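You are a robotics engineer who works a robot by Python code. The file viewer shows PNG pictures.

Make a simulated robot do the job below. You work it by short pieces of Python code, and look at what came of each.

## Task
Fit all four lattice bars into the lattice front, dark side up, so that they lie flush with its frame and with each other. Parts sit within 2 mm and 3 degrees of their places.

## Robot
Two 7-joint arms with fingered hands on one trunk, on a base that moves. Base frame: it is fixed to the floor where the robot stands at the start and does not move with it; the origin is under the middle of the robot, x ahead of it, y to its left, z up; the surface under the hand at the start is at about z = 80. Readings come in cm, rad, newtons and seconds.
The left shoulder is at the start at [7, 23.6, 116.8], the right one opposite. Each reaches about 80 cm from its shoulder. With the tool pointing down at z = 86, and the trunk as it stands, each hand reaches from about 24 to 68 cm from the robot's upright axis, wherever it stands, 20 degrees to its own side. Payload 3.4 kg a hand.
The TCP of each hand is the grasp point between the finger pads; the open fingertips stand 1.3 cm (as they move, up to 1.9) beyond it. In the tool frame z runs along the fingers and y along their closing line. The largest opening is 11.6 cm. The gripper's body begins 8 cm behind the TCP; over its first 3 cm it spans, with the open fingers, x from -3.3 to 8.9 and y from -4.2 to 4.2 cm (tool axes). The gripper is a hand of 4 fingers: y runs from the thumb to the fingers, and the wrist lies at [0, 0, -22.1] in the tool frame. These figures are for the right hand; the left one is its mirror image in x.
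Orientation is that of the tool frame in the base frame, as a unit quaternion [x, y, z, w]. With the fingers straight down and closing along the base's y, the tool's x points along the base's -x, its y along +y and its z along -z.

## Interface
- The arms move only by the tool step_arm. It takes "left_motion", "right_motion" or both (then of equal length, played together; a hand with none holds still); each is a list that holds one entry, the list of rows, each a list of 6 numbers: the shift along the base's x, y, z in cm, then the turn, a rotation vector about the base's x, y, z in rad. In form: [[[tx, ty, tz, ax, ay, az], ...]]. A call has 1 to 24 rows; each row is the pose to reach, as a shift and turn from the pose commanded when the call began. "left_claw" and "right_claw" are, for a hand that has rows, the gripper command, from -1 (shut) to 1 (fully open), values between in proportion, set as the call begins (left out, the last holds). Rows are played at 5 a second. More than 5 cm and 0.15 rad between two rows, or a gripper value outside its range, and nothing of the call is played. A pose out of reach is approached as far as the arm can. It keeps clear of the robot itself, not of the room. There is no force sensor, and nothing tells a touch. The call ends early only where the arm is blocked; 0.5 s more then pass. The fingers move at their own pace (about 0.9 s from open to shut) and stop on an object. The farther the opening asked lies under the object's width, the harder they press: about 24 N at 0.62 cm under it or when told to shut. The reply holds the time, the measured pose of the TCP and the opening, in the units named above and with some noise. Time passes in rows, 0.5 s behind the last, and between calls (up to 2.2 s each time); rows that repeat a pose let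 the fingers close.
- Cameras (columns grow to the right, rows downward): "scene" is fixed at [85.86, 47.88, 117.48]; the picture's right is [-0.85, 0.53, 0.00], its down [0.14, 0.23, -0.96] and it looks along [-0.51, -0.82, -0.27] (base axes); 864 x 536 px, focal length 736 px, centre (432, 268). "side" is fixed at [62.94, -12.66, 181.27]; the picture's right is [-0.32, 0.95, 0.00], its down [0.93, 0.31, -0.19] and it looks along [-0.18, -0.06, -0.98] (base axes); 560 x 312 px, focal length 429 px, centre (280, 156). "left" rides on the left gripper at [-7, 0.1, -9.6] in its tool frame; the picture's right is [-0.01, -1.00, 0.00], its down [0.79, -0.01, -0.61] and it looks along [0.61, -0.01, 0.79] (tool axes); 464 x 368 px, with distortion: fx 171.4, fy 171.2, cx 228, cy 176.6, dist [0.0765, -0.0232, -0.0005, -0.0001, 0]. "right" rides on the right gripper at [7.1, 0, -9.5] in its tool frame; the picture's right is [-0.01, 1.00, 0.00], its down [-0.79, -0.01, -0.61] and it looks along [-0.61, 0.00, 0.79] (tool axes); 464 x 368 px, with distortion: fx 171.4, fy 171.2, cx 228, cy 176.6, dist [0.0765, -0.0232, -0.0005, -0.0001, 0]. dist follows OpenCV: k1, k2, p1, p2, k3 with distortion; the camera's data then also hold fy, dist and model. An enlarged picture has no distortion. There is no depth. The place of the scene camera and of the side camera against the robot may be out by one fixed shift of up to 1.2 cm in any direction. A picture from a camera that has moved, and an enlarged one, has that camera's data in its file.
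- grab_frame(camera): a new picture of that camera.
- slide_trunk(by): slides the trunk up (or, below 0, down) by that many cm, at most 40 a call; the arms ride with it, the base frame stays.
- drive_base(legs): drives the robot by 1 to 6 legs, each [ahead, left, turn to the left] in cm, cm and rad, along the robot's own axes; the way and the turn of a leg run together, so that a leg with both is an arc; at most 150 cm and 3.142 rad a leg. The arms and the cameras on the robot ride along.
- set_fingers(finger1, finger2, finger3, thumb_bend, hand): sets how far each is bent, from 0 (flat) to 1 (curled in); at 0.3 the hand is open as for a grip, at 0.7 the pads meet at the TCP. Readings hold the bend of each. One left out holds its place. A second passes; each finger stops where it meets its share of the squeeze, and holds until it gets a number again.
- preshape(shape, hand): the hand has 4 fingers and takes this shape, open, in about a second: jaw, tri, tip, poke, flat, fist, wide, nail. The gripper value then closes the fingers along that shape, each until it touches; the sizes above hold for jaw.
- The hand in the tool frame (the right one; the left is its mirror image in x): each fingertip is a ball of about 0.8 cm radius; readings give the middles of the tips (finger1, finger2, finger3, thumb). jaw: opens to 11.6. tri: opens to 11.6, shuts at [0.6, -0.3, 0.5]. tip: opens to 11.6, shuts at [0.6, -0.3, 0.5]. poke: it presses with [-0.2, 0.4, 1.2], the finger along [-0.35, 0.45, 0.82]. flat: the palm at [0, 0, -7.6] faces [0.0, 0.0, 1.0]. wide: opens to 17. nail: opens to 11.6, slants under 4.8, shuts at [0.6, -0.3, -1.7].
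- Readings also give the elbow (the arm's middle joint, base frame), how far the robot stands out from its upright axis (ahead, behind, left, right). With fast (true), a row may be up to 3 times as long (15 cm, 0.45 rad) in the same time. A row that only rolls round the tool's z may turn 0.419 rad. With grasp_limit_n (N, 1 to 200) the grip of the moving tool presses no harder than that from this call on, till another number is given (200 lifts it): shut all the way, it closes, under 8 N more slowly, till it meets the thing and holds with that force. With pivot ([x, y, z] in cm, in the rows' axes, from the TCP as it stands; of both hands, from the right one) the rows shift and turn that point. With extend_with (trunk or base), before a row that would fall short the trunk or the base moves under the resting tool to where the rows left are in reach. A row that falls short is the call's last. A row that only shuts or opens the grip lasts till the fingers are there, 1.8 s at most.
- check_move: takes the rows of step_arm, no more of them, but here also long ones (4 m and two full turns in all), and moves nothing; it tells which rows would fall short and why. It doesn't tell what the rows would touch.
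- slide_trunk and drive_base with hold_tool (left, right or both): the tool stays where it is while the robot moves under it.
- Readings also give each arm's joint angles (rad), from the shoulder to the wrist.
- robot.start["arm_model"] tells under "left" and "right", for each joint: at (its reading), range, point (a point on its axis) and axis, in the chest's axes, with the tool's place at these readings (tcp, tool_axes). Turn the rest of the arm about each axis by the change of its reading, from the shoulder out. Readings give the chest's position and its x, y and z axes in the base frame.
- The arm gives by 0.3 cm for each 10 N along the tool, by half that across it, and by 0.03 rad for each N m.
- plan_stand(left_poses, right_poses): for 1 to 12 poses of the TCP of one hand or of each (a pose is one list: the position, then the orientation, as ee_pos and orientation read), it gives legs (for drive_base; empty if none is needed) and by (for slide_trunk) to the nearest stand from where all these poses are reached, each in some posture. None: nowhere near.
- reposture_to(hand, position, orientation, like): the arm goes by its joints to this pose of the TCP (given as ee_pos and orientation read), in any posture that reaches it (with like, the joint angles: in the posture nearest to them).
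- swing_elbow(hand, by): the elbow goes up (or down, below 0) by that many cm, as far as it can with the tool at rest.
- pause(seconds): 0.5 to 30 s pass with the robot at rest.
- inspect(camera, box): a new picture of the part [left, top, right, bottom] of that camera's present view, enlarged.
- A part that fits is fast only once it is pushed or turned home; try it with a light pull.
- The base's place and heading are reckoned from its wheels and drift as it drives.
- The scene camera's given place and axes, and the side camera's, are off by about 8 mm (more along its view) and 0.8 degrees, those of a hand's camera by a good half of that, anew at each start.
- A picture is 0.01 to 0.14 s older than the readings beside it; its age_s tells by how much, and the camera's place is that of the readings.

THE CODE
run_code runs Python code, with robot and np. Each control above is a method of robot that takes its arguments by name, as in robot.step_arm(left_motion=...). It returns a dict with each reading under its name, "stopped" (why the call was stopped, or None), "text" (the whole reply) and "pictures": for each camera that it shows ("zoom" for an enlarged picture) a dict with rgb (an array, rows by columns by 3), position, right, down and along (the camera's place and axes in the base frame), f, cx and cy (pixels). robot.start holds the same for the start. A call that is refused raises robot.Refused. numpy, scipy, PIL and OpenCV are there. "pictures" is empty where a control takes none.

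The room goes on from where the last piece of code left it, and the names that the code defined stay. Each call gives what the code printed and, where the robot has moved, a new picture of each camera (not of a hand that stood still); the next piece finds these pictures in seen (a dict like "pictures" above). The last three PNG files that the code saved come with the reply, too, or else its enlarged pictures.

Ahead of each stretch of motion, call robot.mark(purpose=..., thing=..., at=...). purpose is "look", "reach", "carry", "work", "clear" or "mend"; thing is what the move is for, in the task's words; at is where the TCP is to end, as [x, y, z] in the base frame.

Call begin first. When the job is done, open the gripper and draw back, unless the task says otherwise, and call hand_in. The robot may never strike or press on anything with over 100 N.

Request:
begin()

```text
The code runs in /workdir/runs/start0.
time: 0.0
left_ee_pos: [47.04, -0.65, 114.0]
left_orientation: [0.0, 1.0, 0.001, 0.001]
left_grip_width: 11.6
left_shape: jaw
left_bend: [0.3, 0.3, 0.3, 0.3]
left_fingertips: [[-1.89, 6.62, 0.44], [1.86, 6.62, 0.55], [1.82, -6.61, 0.48], [-1.85, -6.55, 0.55]]
left_joint angles: [1.838, 0.129, -1.299, 1.234, -1.41, 1.939, -0.4]
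left_elbow: [33.62, 24.29, 124.83]
right_ee_pos: [31.22, -35.59, 107.52]
right_orientation: [0.0, 1.0, 0.0, -0.001]
right_grip_width: 11.58
right_shape: jaw
right_bend: [0.3, 0.3, 0.3, 0.3]
right_fingertips: [[1.95, 6.62, 0.53], [-1.87, 6.61, 0.54], [-1.89, -6.53, 0.55], [1.86, -6.63, 0.44]]
right_joint angles: [0.747, 1.799, -0.339, 2.265, -1.168, 1.775, 2.187]
right_elbow: [5.4, -50.74, 122.41]
trunk travel left (down, up): [-67.5, 26.5]
robot x, y, heading: [0.2, 0.44, -0.001]
stands out: [56.7, 26.3, 31.3, 57.8]
chest position: [0.27, -0.24, 116.84]
chest axes: [[1.0, 0.0, -0.0022], [0.0, 1.0, 0.0015], [0.0022, -0.0015, 1.0]]
at 0 s; pictures: scene, right, left, side
```

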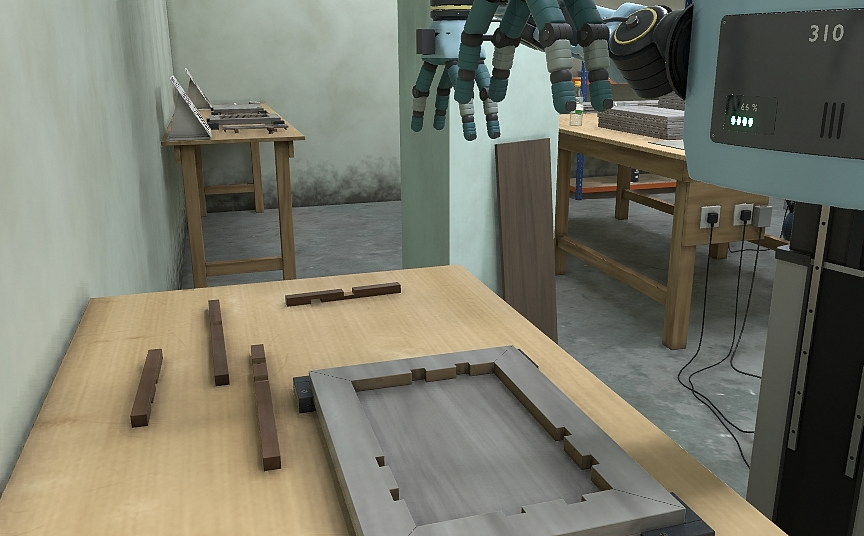

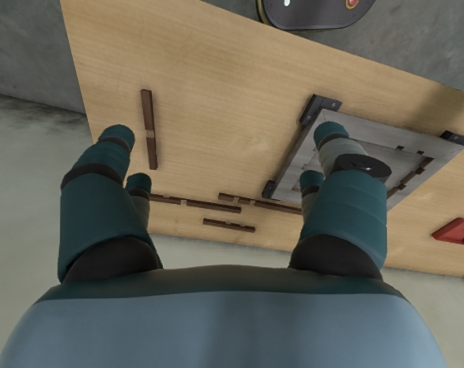

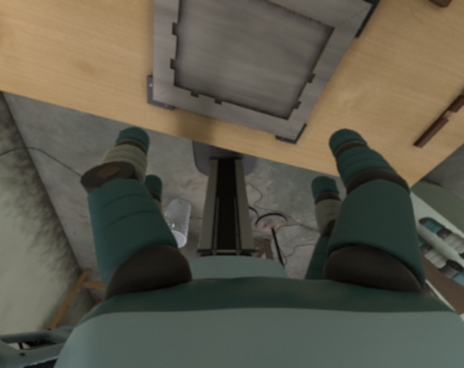

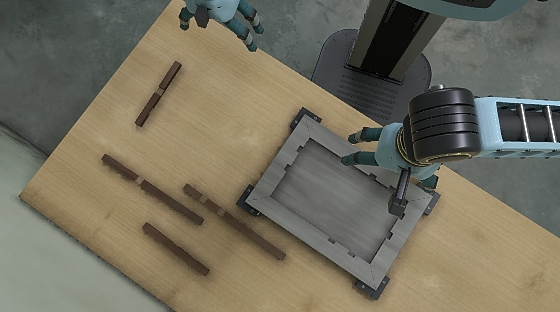

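```python
from PIL import Image
import cv2
print(robot.start.keys())
for k,v in robot.start['pictures'].items():
    print(k,{a:(b if a!='rgb' else b.shape) for a,b in v.items()})
print(robot.start['arm_model'])
def save(p,name):
    Image.fromarray(p['rgb']).save(name)
Z={}
for name,cam,box in [('s1','scene',[100,270,420,490]),('s2','scene',[280,330,730,536]),('t1','side',[80,130,300,290])]:
    r=robot.inspect(camera=cam,box=box)
    Z[name]=r['pictures']['zoom']
    print({a:(b if a!='rgb' else b.shape) for a,b in Z[name].items()})
    save(Z[name],name+'.png')
```

```text
dict_keys(['stopped', 'text', 'time', 'left_ee_pos', 'left_orientation', 'left_grip_width', 'left_shape', 'left_bend', 'left_fingertips', 'left_joint angles', 'left_elbow', 'right_ee_pos', 'right_orientation', 'right_grip_width', 'right_shape', 'right_bend', 'right_fingertips', 'right_joint angles', 'right_elbow', 'trunk travel left (down, up)', 'robot x, y, heading', 'stands out', 'chest position', 'chest axes', 'pictures', 'arm_model'])
scene {'position': array([ 85.86,  47.88, 117.48]), 'right': array([-0.8497,  0.5273,  0.    ]), 'down': array([ 0.145 ,  0.2336, -0.9615]), 'along': array([-0.507 , -0.817 , -0.2749]), 'f': 736.3, 'cx': 432.0, 'cy': 268.0, 'age_s': 0.019, 'rgb': (536, 864, 3)}
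right {'position': array([ 24.2 , -35.73, 117.02]), 'right': array([8.1e-03, 1.0e+00, 9.0e-04]), 'down': array([ 0.7956, -0.0071,  0.6058]), 'along': array([ 0.6058, -0.0043, -0.7956]), 'f': 171.4, 'cx': 228.0, 'cy': 176.6, 'fy': 171.2, 'dist': array([ 0.0765, -0.0232, -0.0005, -0.0001,  0.    ]), 'model': 'radial', 'age_s': 0.033, 'rgb': (368, 464, 3)}
left {'position': array([ 54.17,  -0.66, 123.7 ]), 'right': array([ 0.0104, -1.    , -0.002 ]), 'down': array([-0.7944, -0.0094,  0.6073]), 'along': array([-0.6072, -0.0048, -0.7945]), 'f': 171.4, 'cx': 228.0, 'cy': 176.6, 'fy': 171.2, 'dist': array([ 0.0765, -0.0232, -0.0005, -0.0001,  0.    ]), 'model': 'radial', 'age_s': 0.037, 'rgb': (368, 464, 3)}
side {'position': array([ 62.94, -12.66, 181.27]), 'right': array([-0.3182,  0.948 ,  0.    ]), 'down': array([ 0.9304,  0.3122, -0.1918]), 'along': array([-0.1818, -0.061 , -0.9814]), 'f': 428.6, 'cx': 280.0, 'cy': 156.0, 'age_s': 0.046, 'rgb': (312, 560, 3)}
{'left': {'at': [1.83783, 0.12846, -1.29922, 1.23377, -1.4104, 1.93941, -0.39916], 'range': [[-1.15192, 2.96706], [-0.40143, 2.56563], [-2.56563, 2.56563], [0.03491, 2.51327], [-2.86234, 2.86234], [-2.00713, 2.00713], [-3.00197, 3.00197]], 'point': [[6.74, 17.09, 0.0], [6.74, 23.78, -0.01], [14.59, 24.84, 2.15], [33.03, 24.56, 8.04], [39.08, 17.47, 12.0], [46.53, -0.25, 19.5], [46.55, -0.26, 14.0]], 'axis': [[0.0, -1.0, 0.0015], [-0.2659, 0.0014, 0.964], [-0.956, -0.1285, -0.2635], [0.2893, -0.2674, -0.9191], [-0.3612, 0.8587, -0.3635], [0.9213, 0.3888, 0.0031], [-0.0042, 0.0019, 1.0]], 'slides': [False, False, False, False, False, False, False], 'tcp': [46.62, -0.29, -2.64], 'tool_axes': [[-1.0, -0.0002, -0.0042], [-0.0002, 1.0, -0.0019], [0.0042, -0.0019, -1.0]]}, 'right': {'at': [0.74752, 1.79891, -0.33947, 2.26561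, -1.16728, 1.77535, 2.18602], 'range': [[-1.15192, 2.96706], [-0.40143, 2.56563], [-2.56563, 2.56563], [0.03491, 2.51327], [-2.86234, 2.86234], [-2.00713, 2.00713], [-3.00197, 3.00197]], 'point': [[6.74, -16.75, 0.05], [6.74, -23.44, 0.06], [5.48, -31.43, 1.43], [5.14, -50.29, 5.79], [14.23, -47.07, 8.88], [30.71, -35.38, 13.1], [30.73, -35.4, 7.6]], 'axis': [[0.0, -1.0, 0.0015], [-0.7319, -0.001, -0.6814], [-0.1541, -0.9739, 0.1669], [-0.3822, 0.2145, 0.8988], [0.7985, 0.5662, 0.2044], [-0.5777, 0.8162, -0.0037], [0.0032, -0.0022, -1.0]], 'slides': [False, False, False, False, False, False, False], 'tcp': [30.78, -35.43, -9.04], 'tool_axes': [[-1.0, -0.0007, -0.0032], [-0.0007, 1.0, -0.0022], [0.0032, -0.0022, -1.0]]}}
{'position': array([ 85.86,  47.88, 117.48]), 'right': array([-0.8497,  0.5273,  0.    ]), 'down': array([ 0.145 ,  0.2336, -0.9615]), 'along': array([-0.507 , -0.817 , -0.2749]), 'f': 1794.0, 'cx': 851.1, 'cy': -4.9, 'age_s': 0.019, 'rgb': (536, 864, 3)}
{'position': array([ 85.86,  47.88, 117.48]), 'right': array([-0.8497,  0.5273,  0.    ]), 'down': array([ 0.145 ,  0.2336, -0.9615]), 'along': array([-0.507 , -0.817 , -0.2749]), 'f': 1413.7, 'cx': 291.8, 'cy': 21.4, 'age_s': 0.019, 'rgb': (536, 864, 3)}
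{'position': array([ 62.94, -12.66, 181.27]), 'right': array([-0.3182,  0.948 ,  0.    ]), 'down': array([ 0.9304,  0.3122, -0.1918]), 'along': array([-0.1818, -0.061 , -0.9814]), 'f': 835.8, 'cx': 455.5, 'cy': 50.7, 'age_s': 0.046, 'rgb': (312, 560, 3)}
at 0 s; pictures: s1.png, s2.png, t1.png
```

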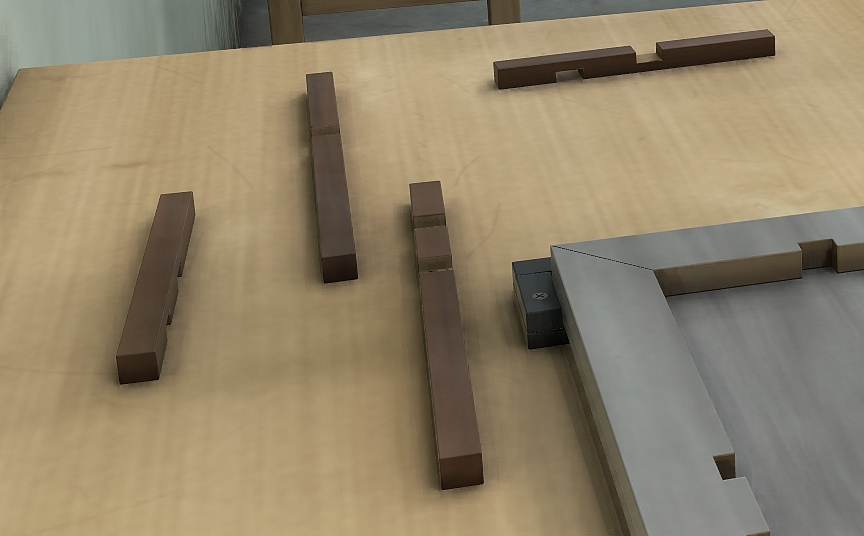

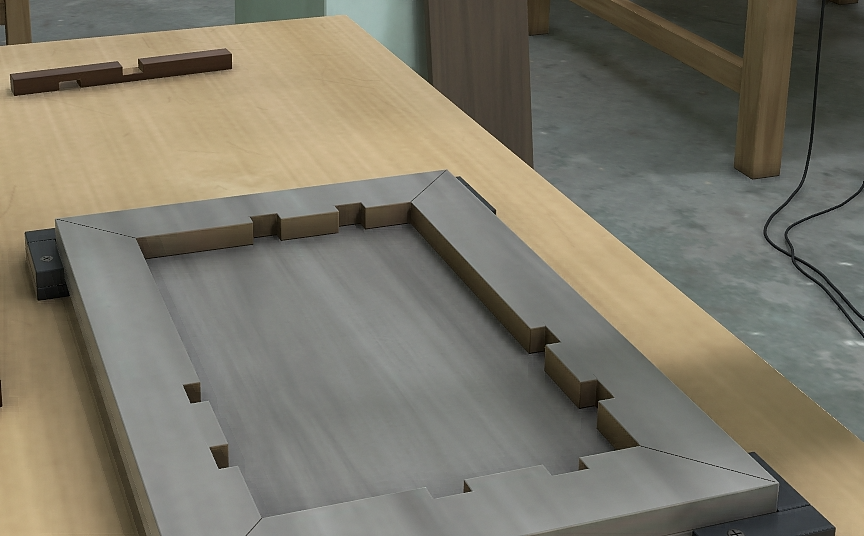

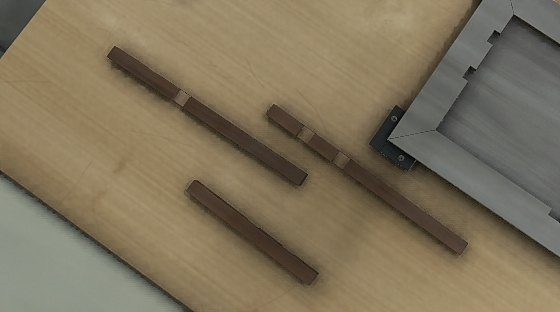

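```python
def zoom(name,cam,box):
    r=robot.inspect(camera=cam,box=box)
    Z[name]=r['pictures']['zoom']
    print(name,{a:(b if a!='rgb' else b.shape) for a,b in Z[name].items() if a in('f','cx','cy','rgb')})
    save(Z[name],name+'.png')
    return Z[name]
zoom('a1','scene',[270,255,414,344])
zoom('a2','scene',[90,340,234,429])
zoom('a3','scene',[140,295,284,384]);
```

```text
a1 {'f': 4417.9, 'cx': 972.0, 'cy': 79.0, 'rgb': (536, 864, 3)}
a2 {'f': 4417.9, 'cx': 2052.0, 'cy': -431.0, 'rgb': (536, 864, 3)}
a3 {'f': 4417.9, 'cx': 1752.0, 'cy': -161.0, 'rgb': (536, 864, 3)}
at 0 s; pictures: a1.png, a2.png, a3.png
```

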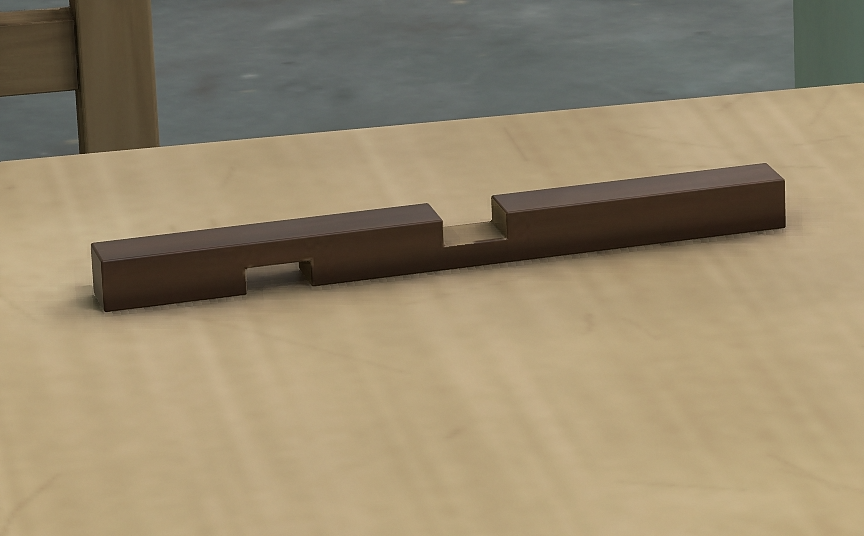

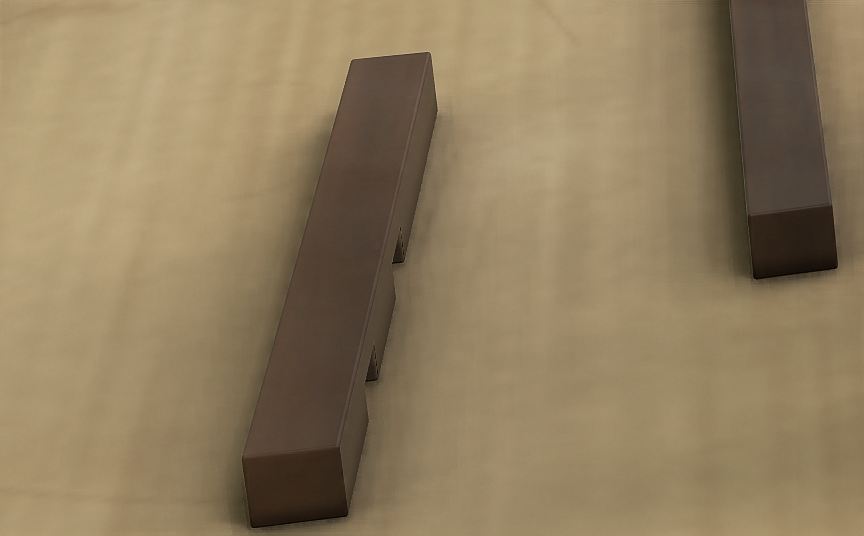

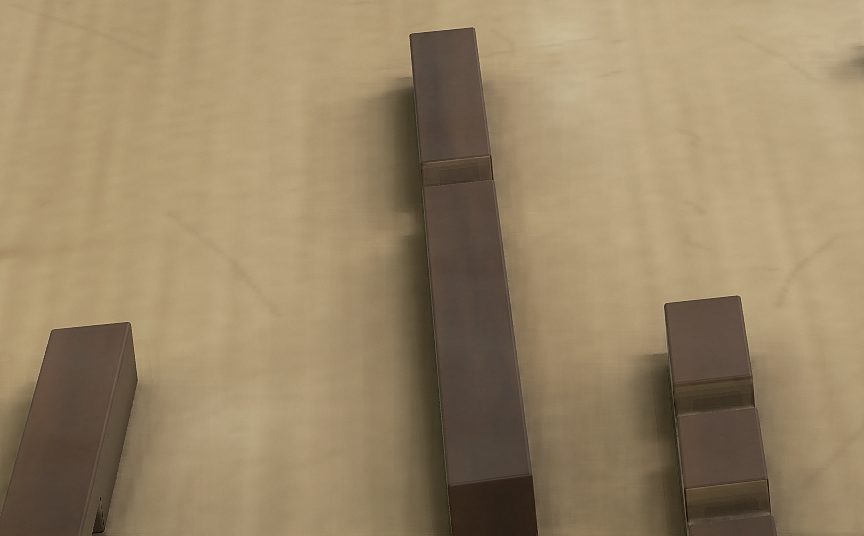

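```python
import time
S0=robot.start['pictures']
def mosaic(cam,box=None,s=6):
    H,W=S0[cam]['rgb'].shape[:2]
    tw,th=W/s,H/s
    if box is None: box=[0,0,W,H]
    out=np.zeros((H*s,W*s,3),np.uint8)
    f0=S0[cam]['f'];cx0=S0[cam]['cx'];cy0=S0[cam]['cy']
    twi,thi=int(tw),int(th)
    xs=list(range(box[0],box[2],twi-2)); ys=list(range(box[1],box[3],thi-2))
    for y in ys:
        for x in xs:
            x=min(x,W-twi); y=min(y,H-thi)
            p=robot.inspect(camera=cam,box=[x,y,x+twi,y+thi])['pictures']['zoom']
            k=f0*s/p['f']
            # pixel-edge coordinates: u_m = (u-cx)*k + cx0*s
            M=np.array([[k,0,(0.5-p['cx'])*k+cx0*s-0.5],[0,k,(0.5-p['cy'])*k+cy0*s-0.5]])
            w=cv2.warpAffine(p['rgb'],M,(W*s,H*s),flags=cv2.INTER_LINEAR)
            m=cv2.warpAffine(np.full((H,W),255,np.uint8),M,(W*s,H*s),flags=cv2.INTER_LINEAR)>=254
            out[m]=w[m]
    d=dict(S0[cam]); d.update(rgb=out,f=f0*s,cx=cx0*s,cy=cy0*s)
    return d
t=time.time()
MS=mosaic('side')
print(time.time()-t)
MC=mosaic('scene',[60,250,760,536])
print(time.time()-t)
def crop(p,box,name,scale=1,grid=None):
    im=p['rgb'][box[1]:box[3],box[0]:box[2]]
    if scale!=1: im=cv2.resize(im,None,fx=scale,fy=scale,interpolation=cv2.INTER_CUBIC if scale>1 else cv2.INTER_AREA)
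    Image.fromarray(im).save(name)
crop(MS,[1350,550,2750,1850],'ms_frame.png')
crop(MS,[550,300,1800,1700],'ms_bars.png')
```

```text
37.08669877052307
72.49322843551636
at 0 s; pictures: ms_frame.png, ms_bars.png
```

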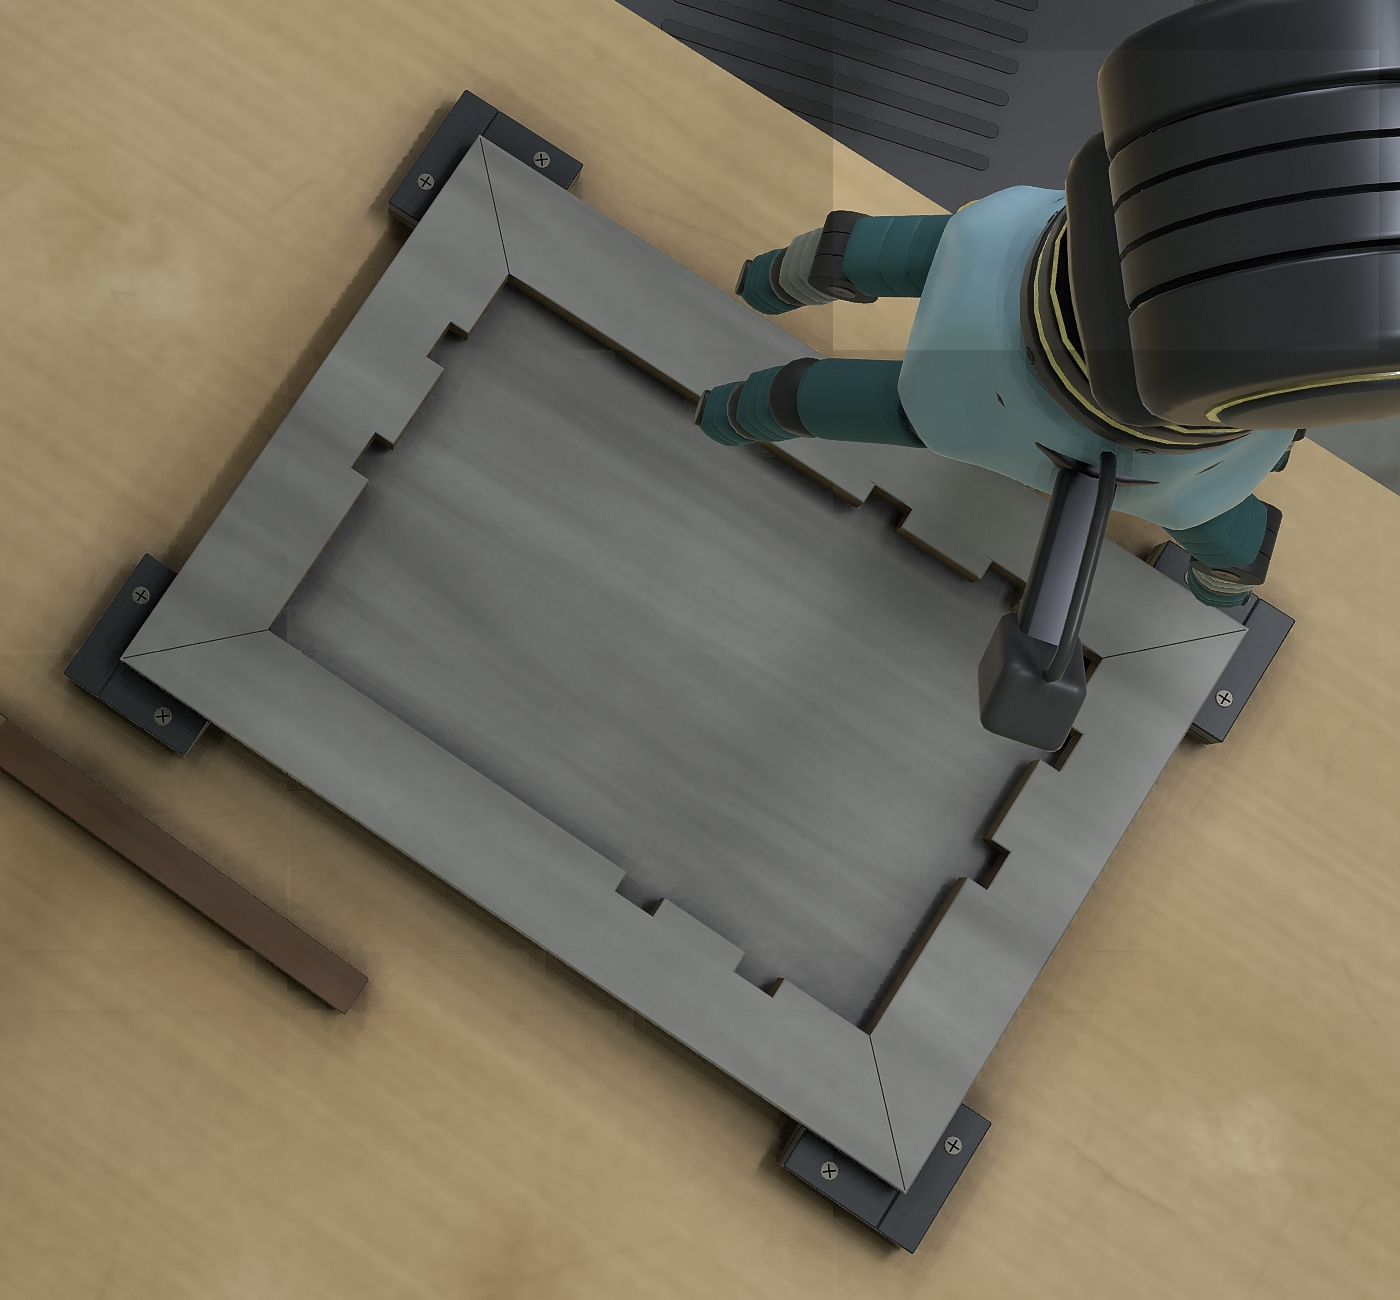

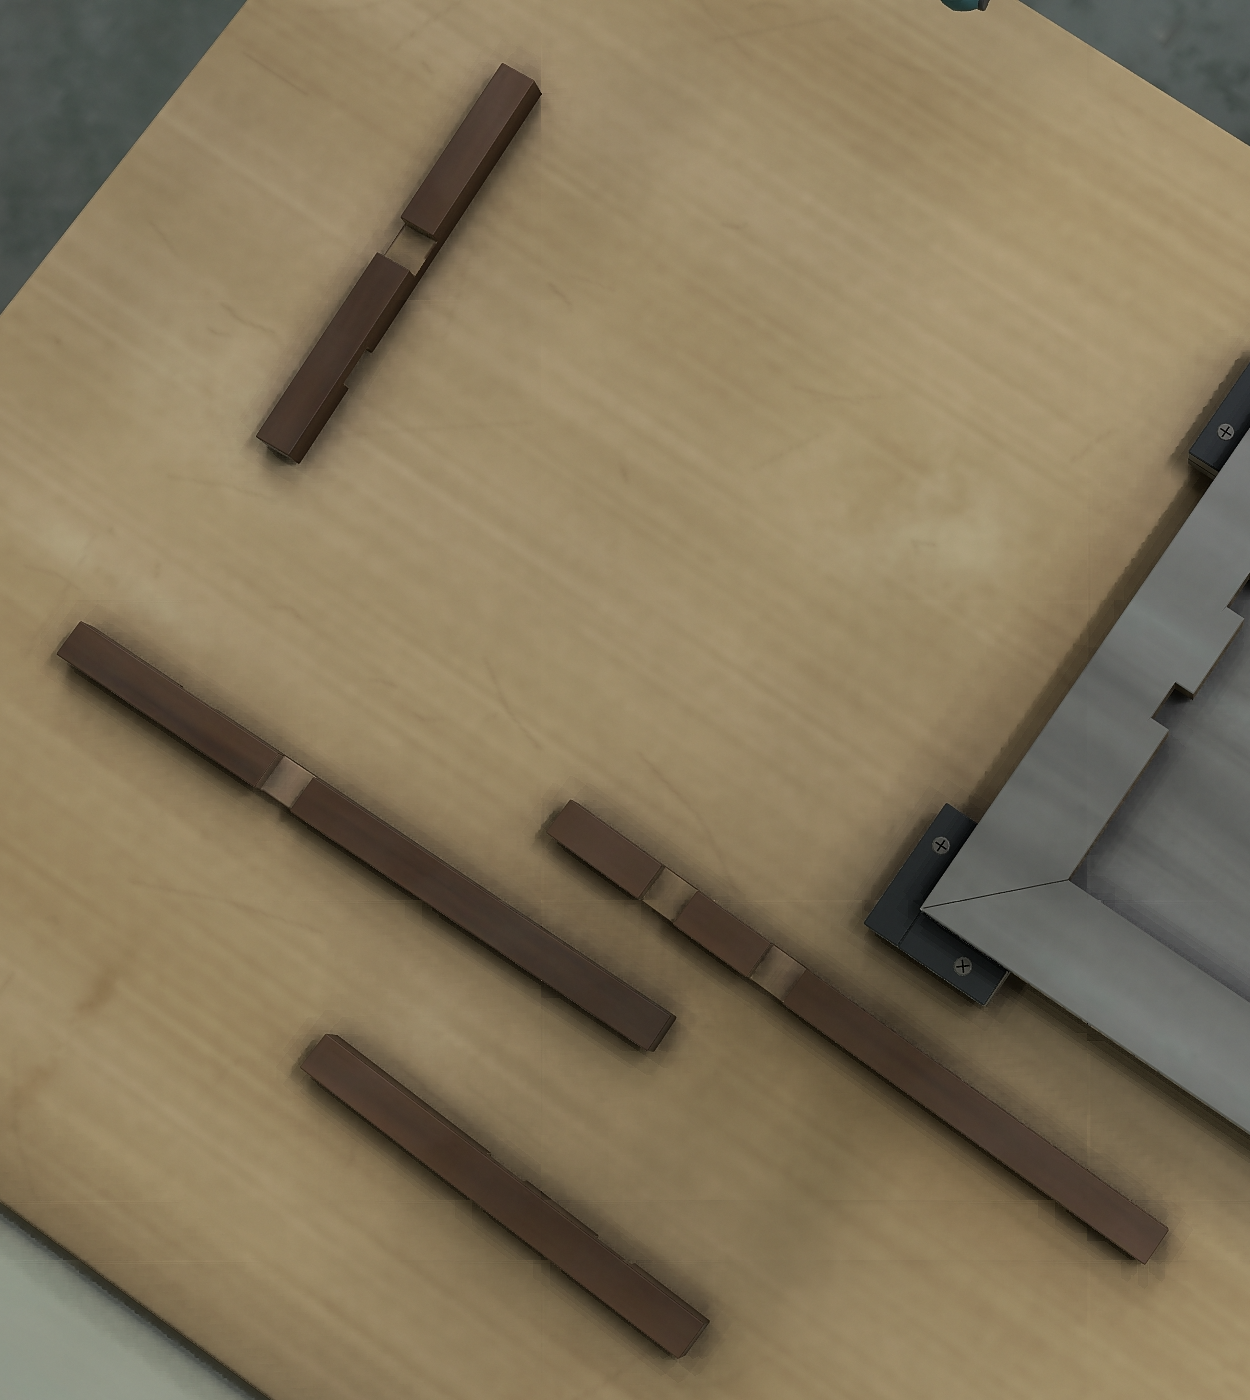

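```python
crop(MC,[1750,2000,3350,2700],'mc1.png')
crop(MC,[2900,2400,4400,3216],'mc2.png')
crop(MC,[1900,2600,3300,3216],'mc3.png')
```

```text
at 0 s; pictures: mc1.png, mc2.png, mc3.png
```

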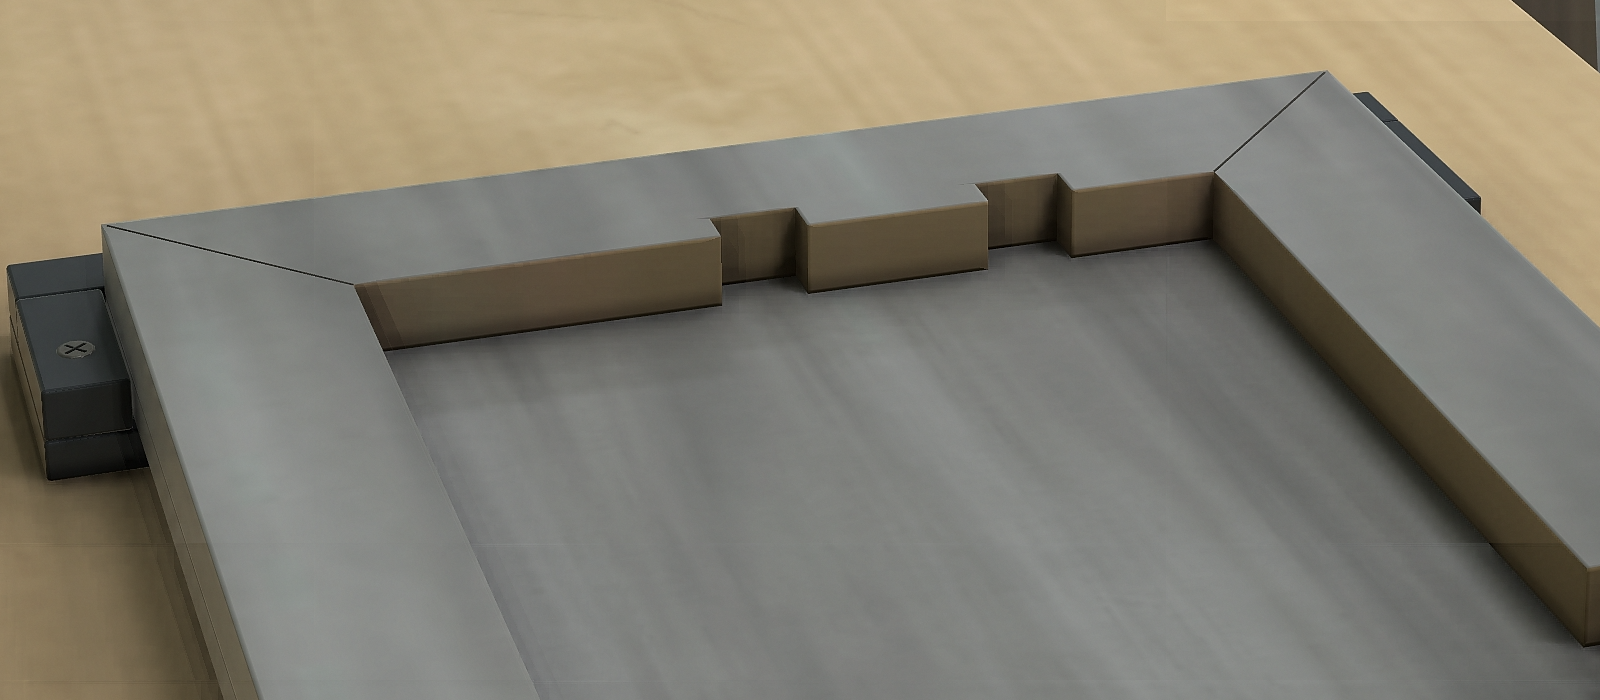

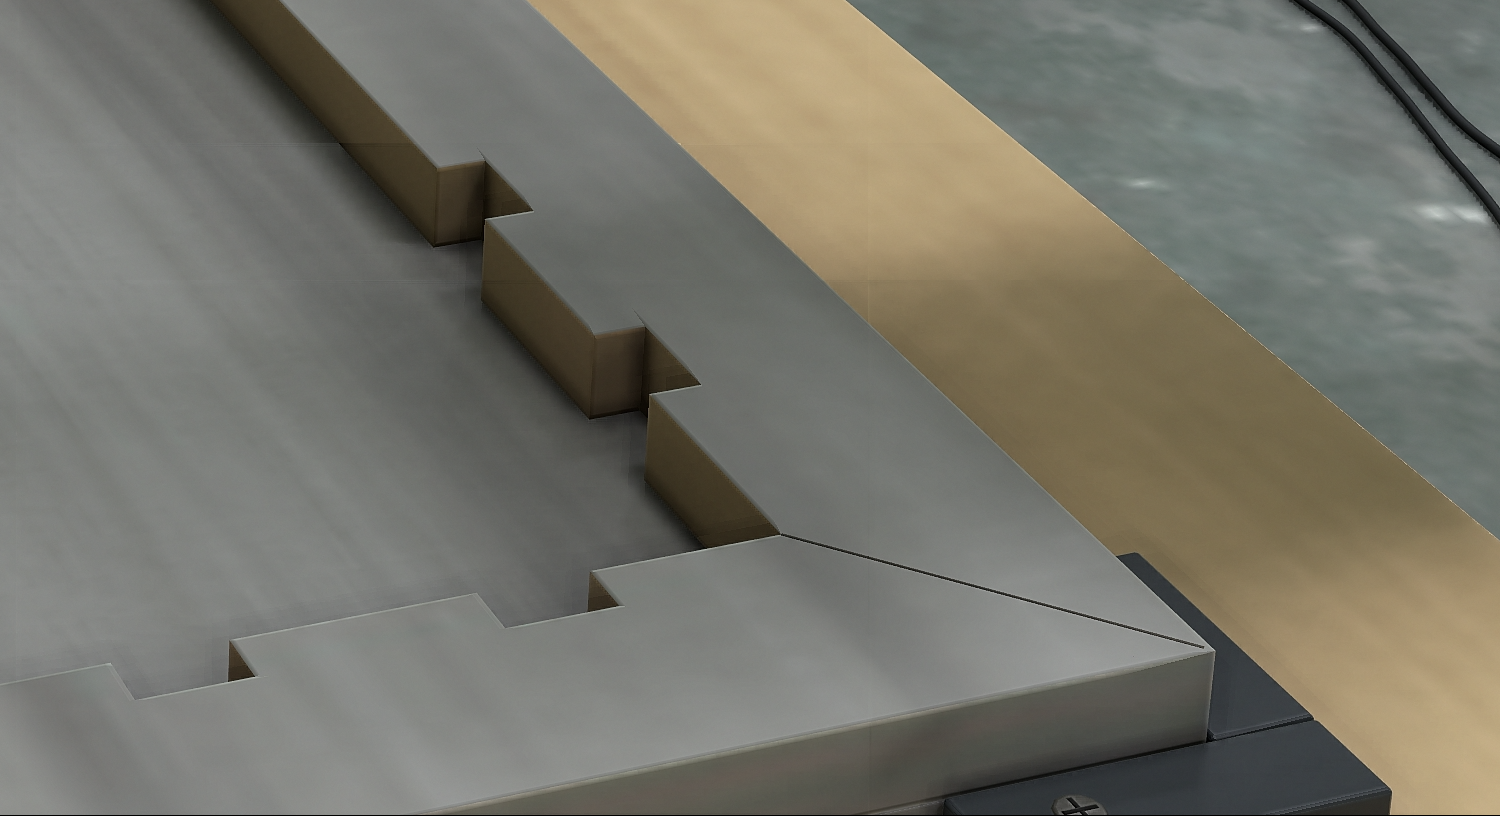

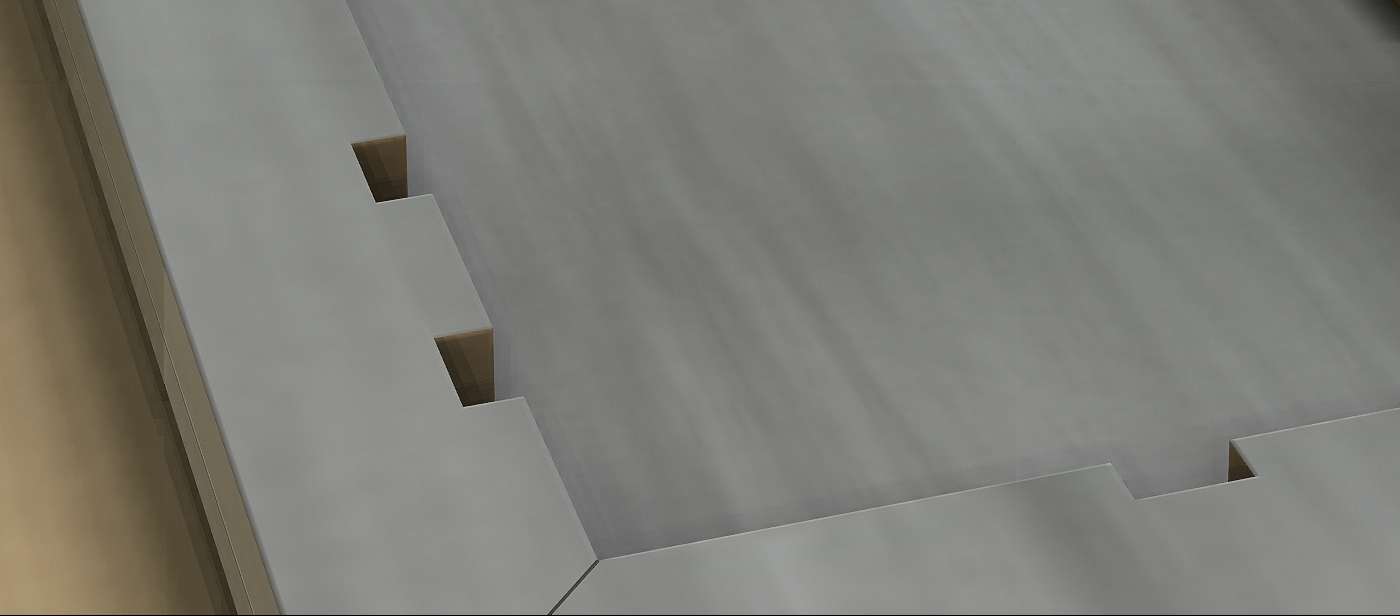

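```python
crop(MC,[700,1750,1800,2900],'mc4.png')
crop(MC,[1650,1650,2470,1900],'mc5.png',scale=2)
crop(MS,[560,880,1260,1400],'ms2.png',scale=2)
```

```text
at 0 s; pictures: mc4.png, mc5.png, ms2.png
```

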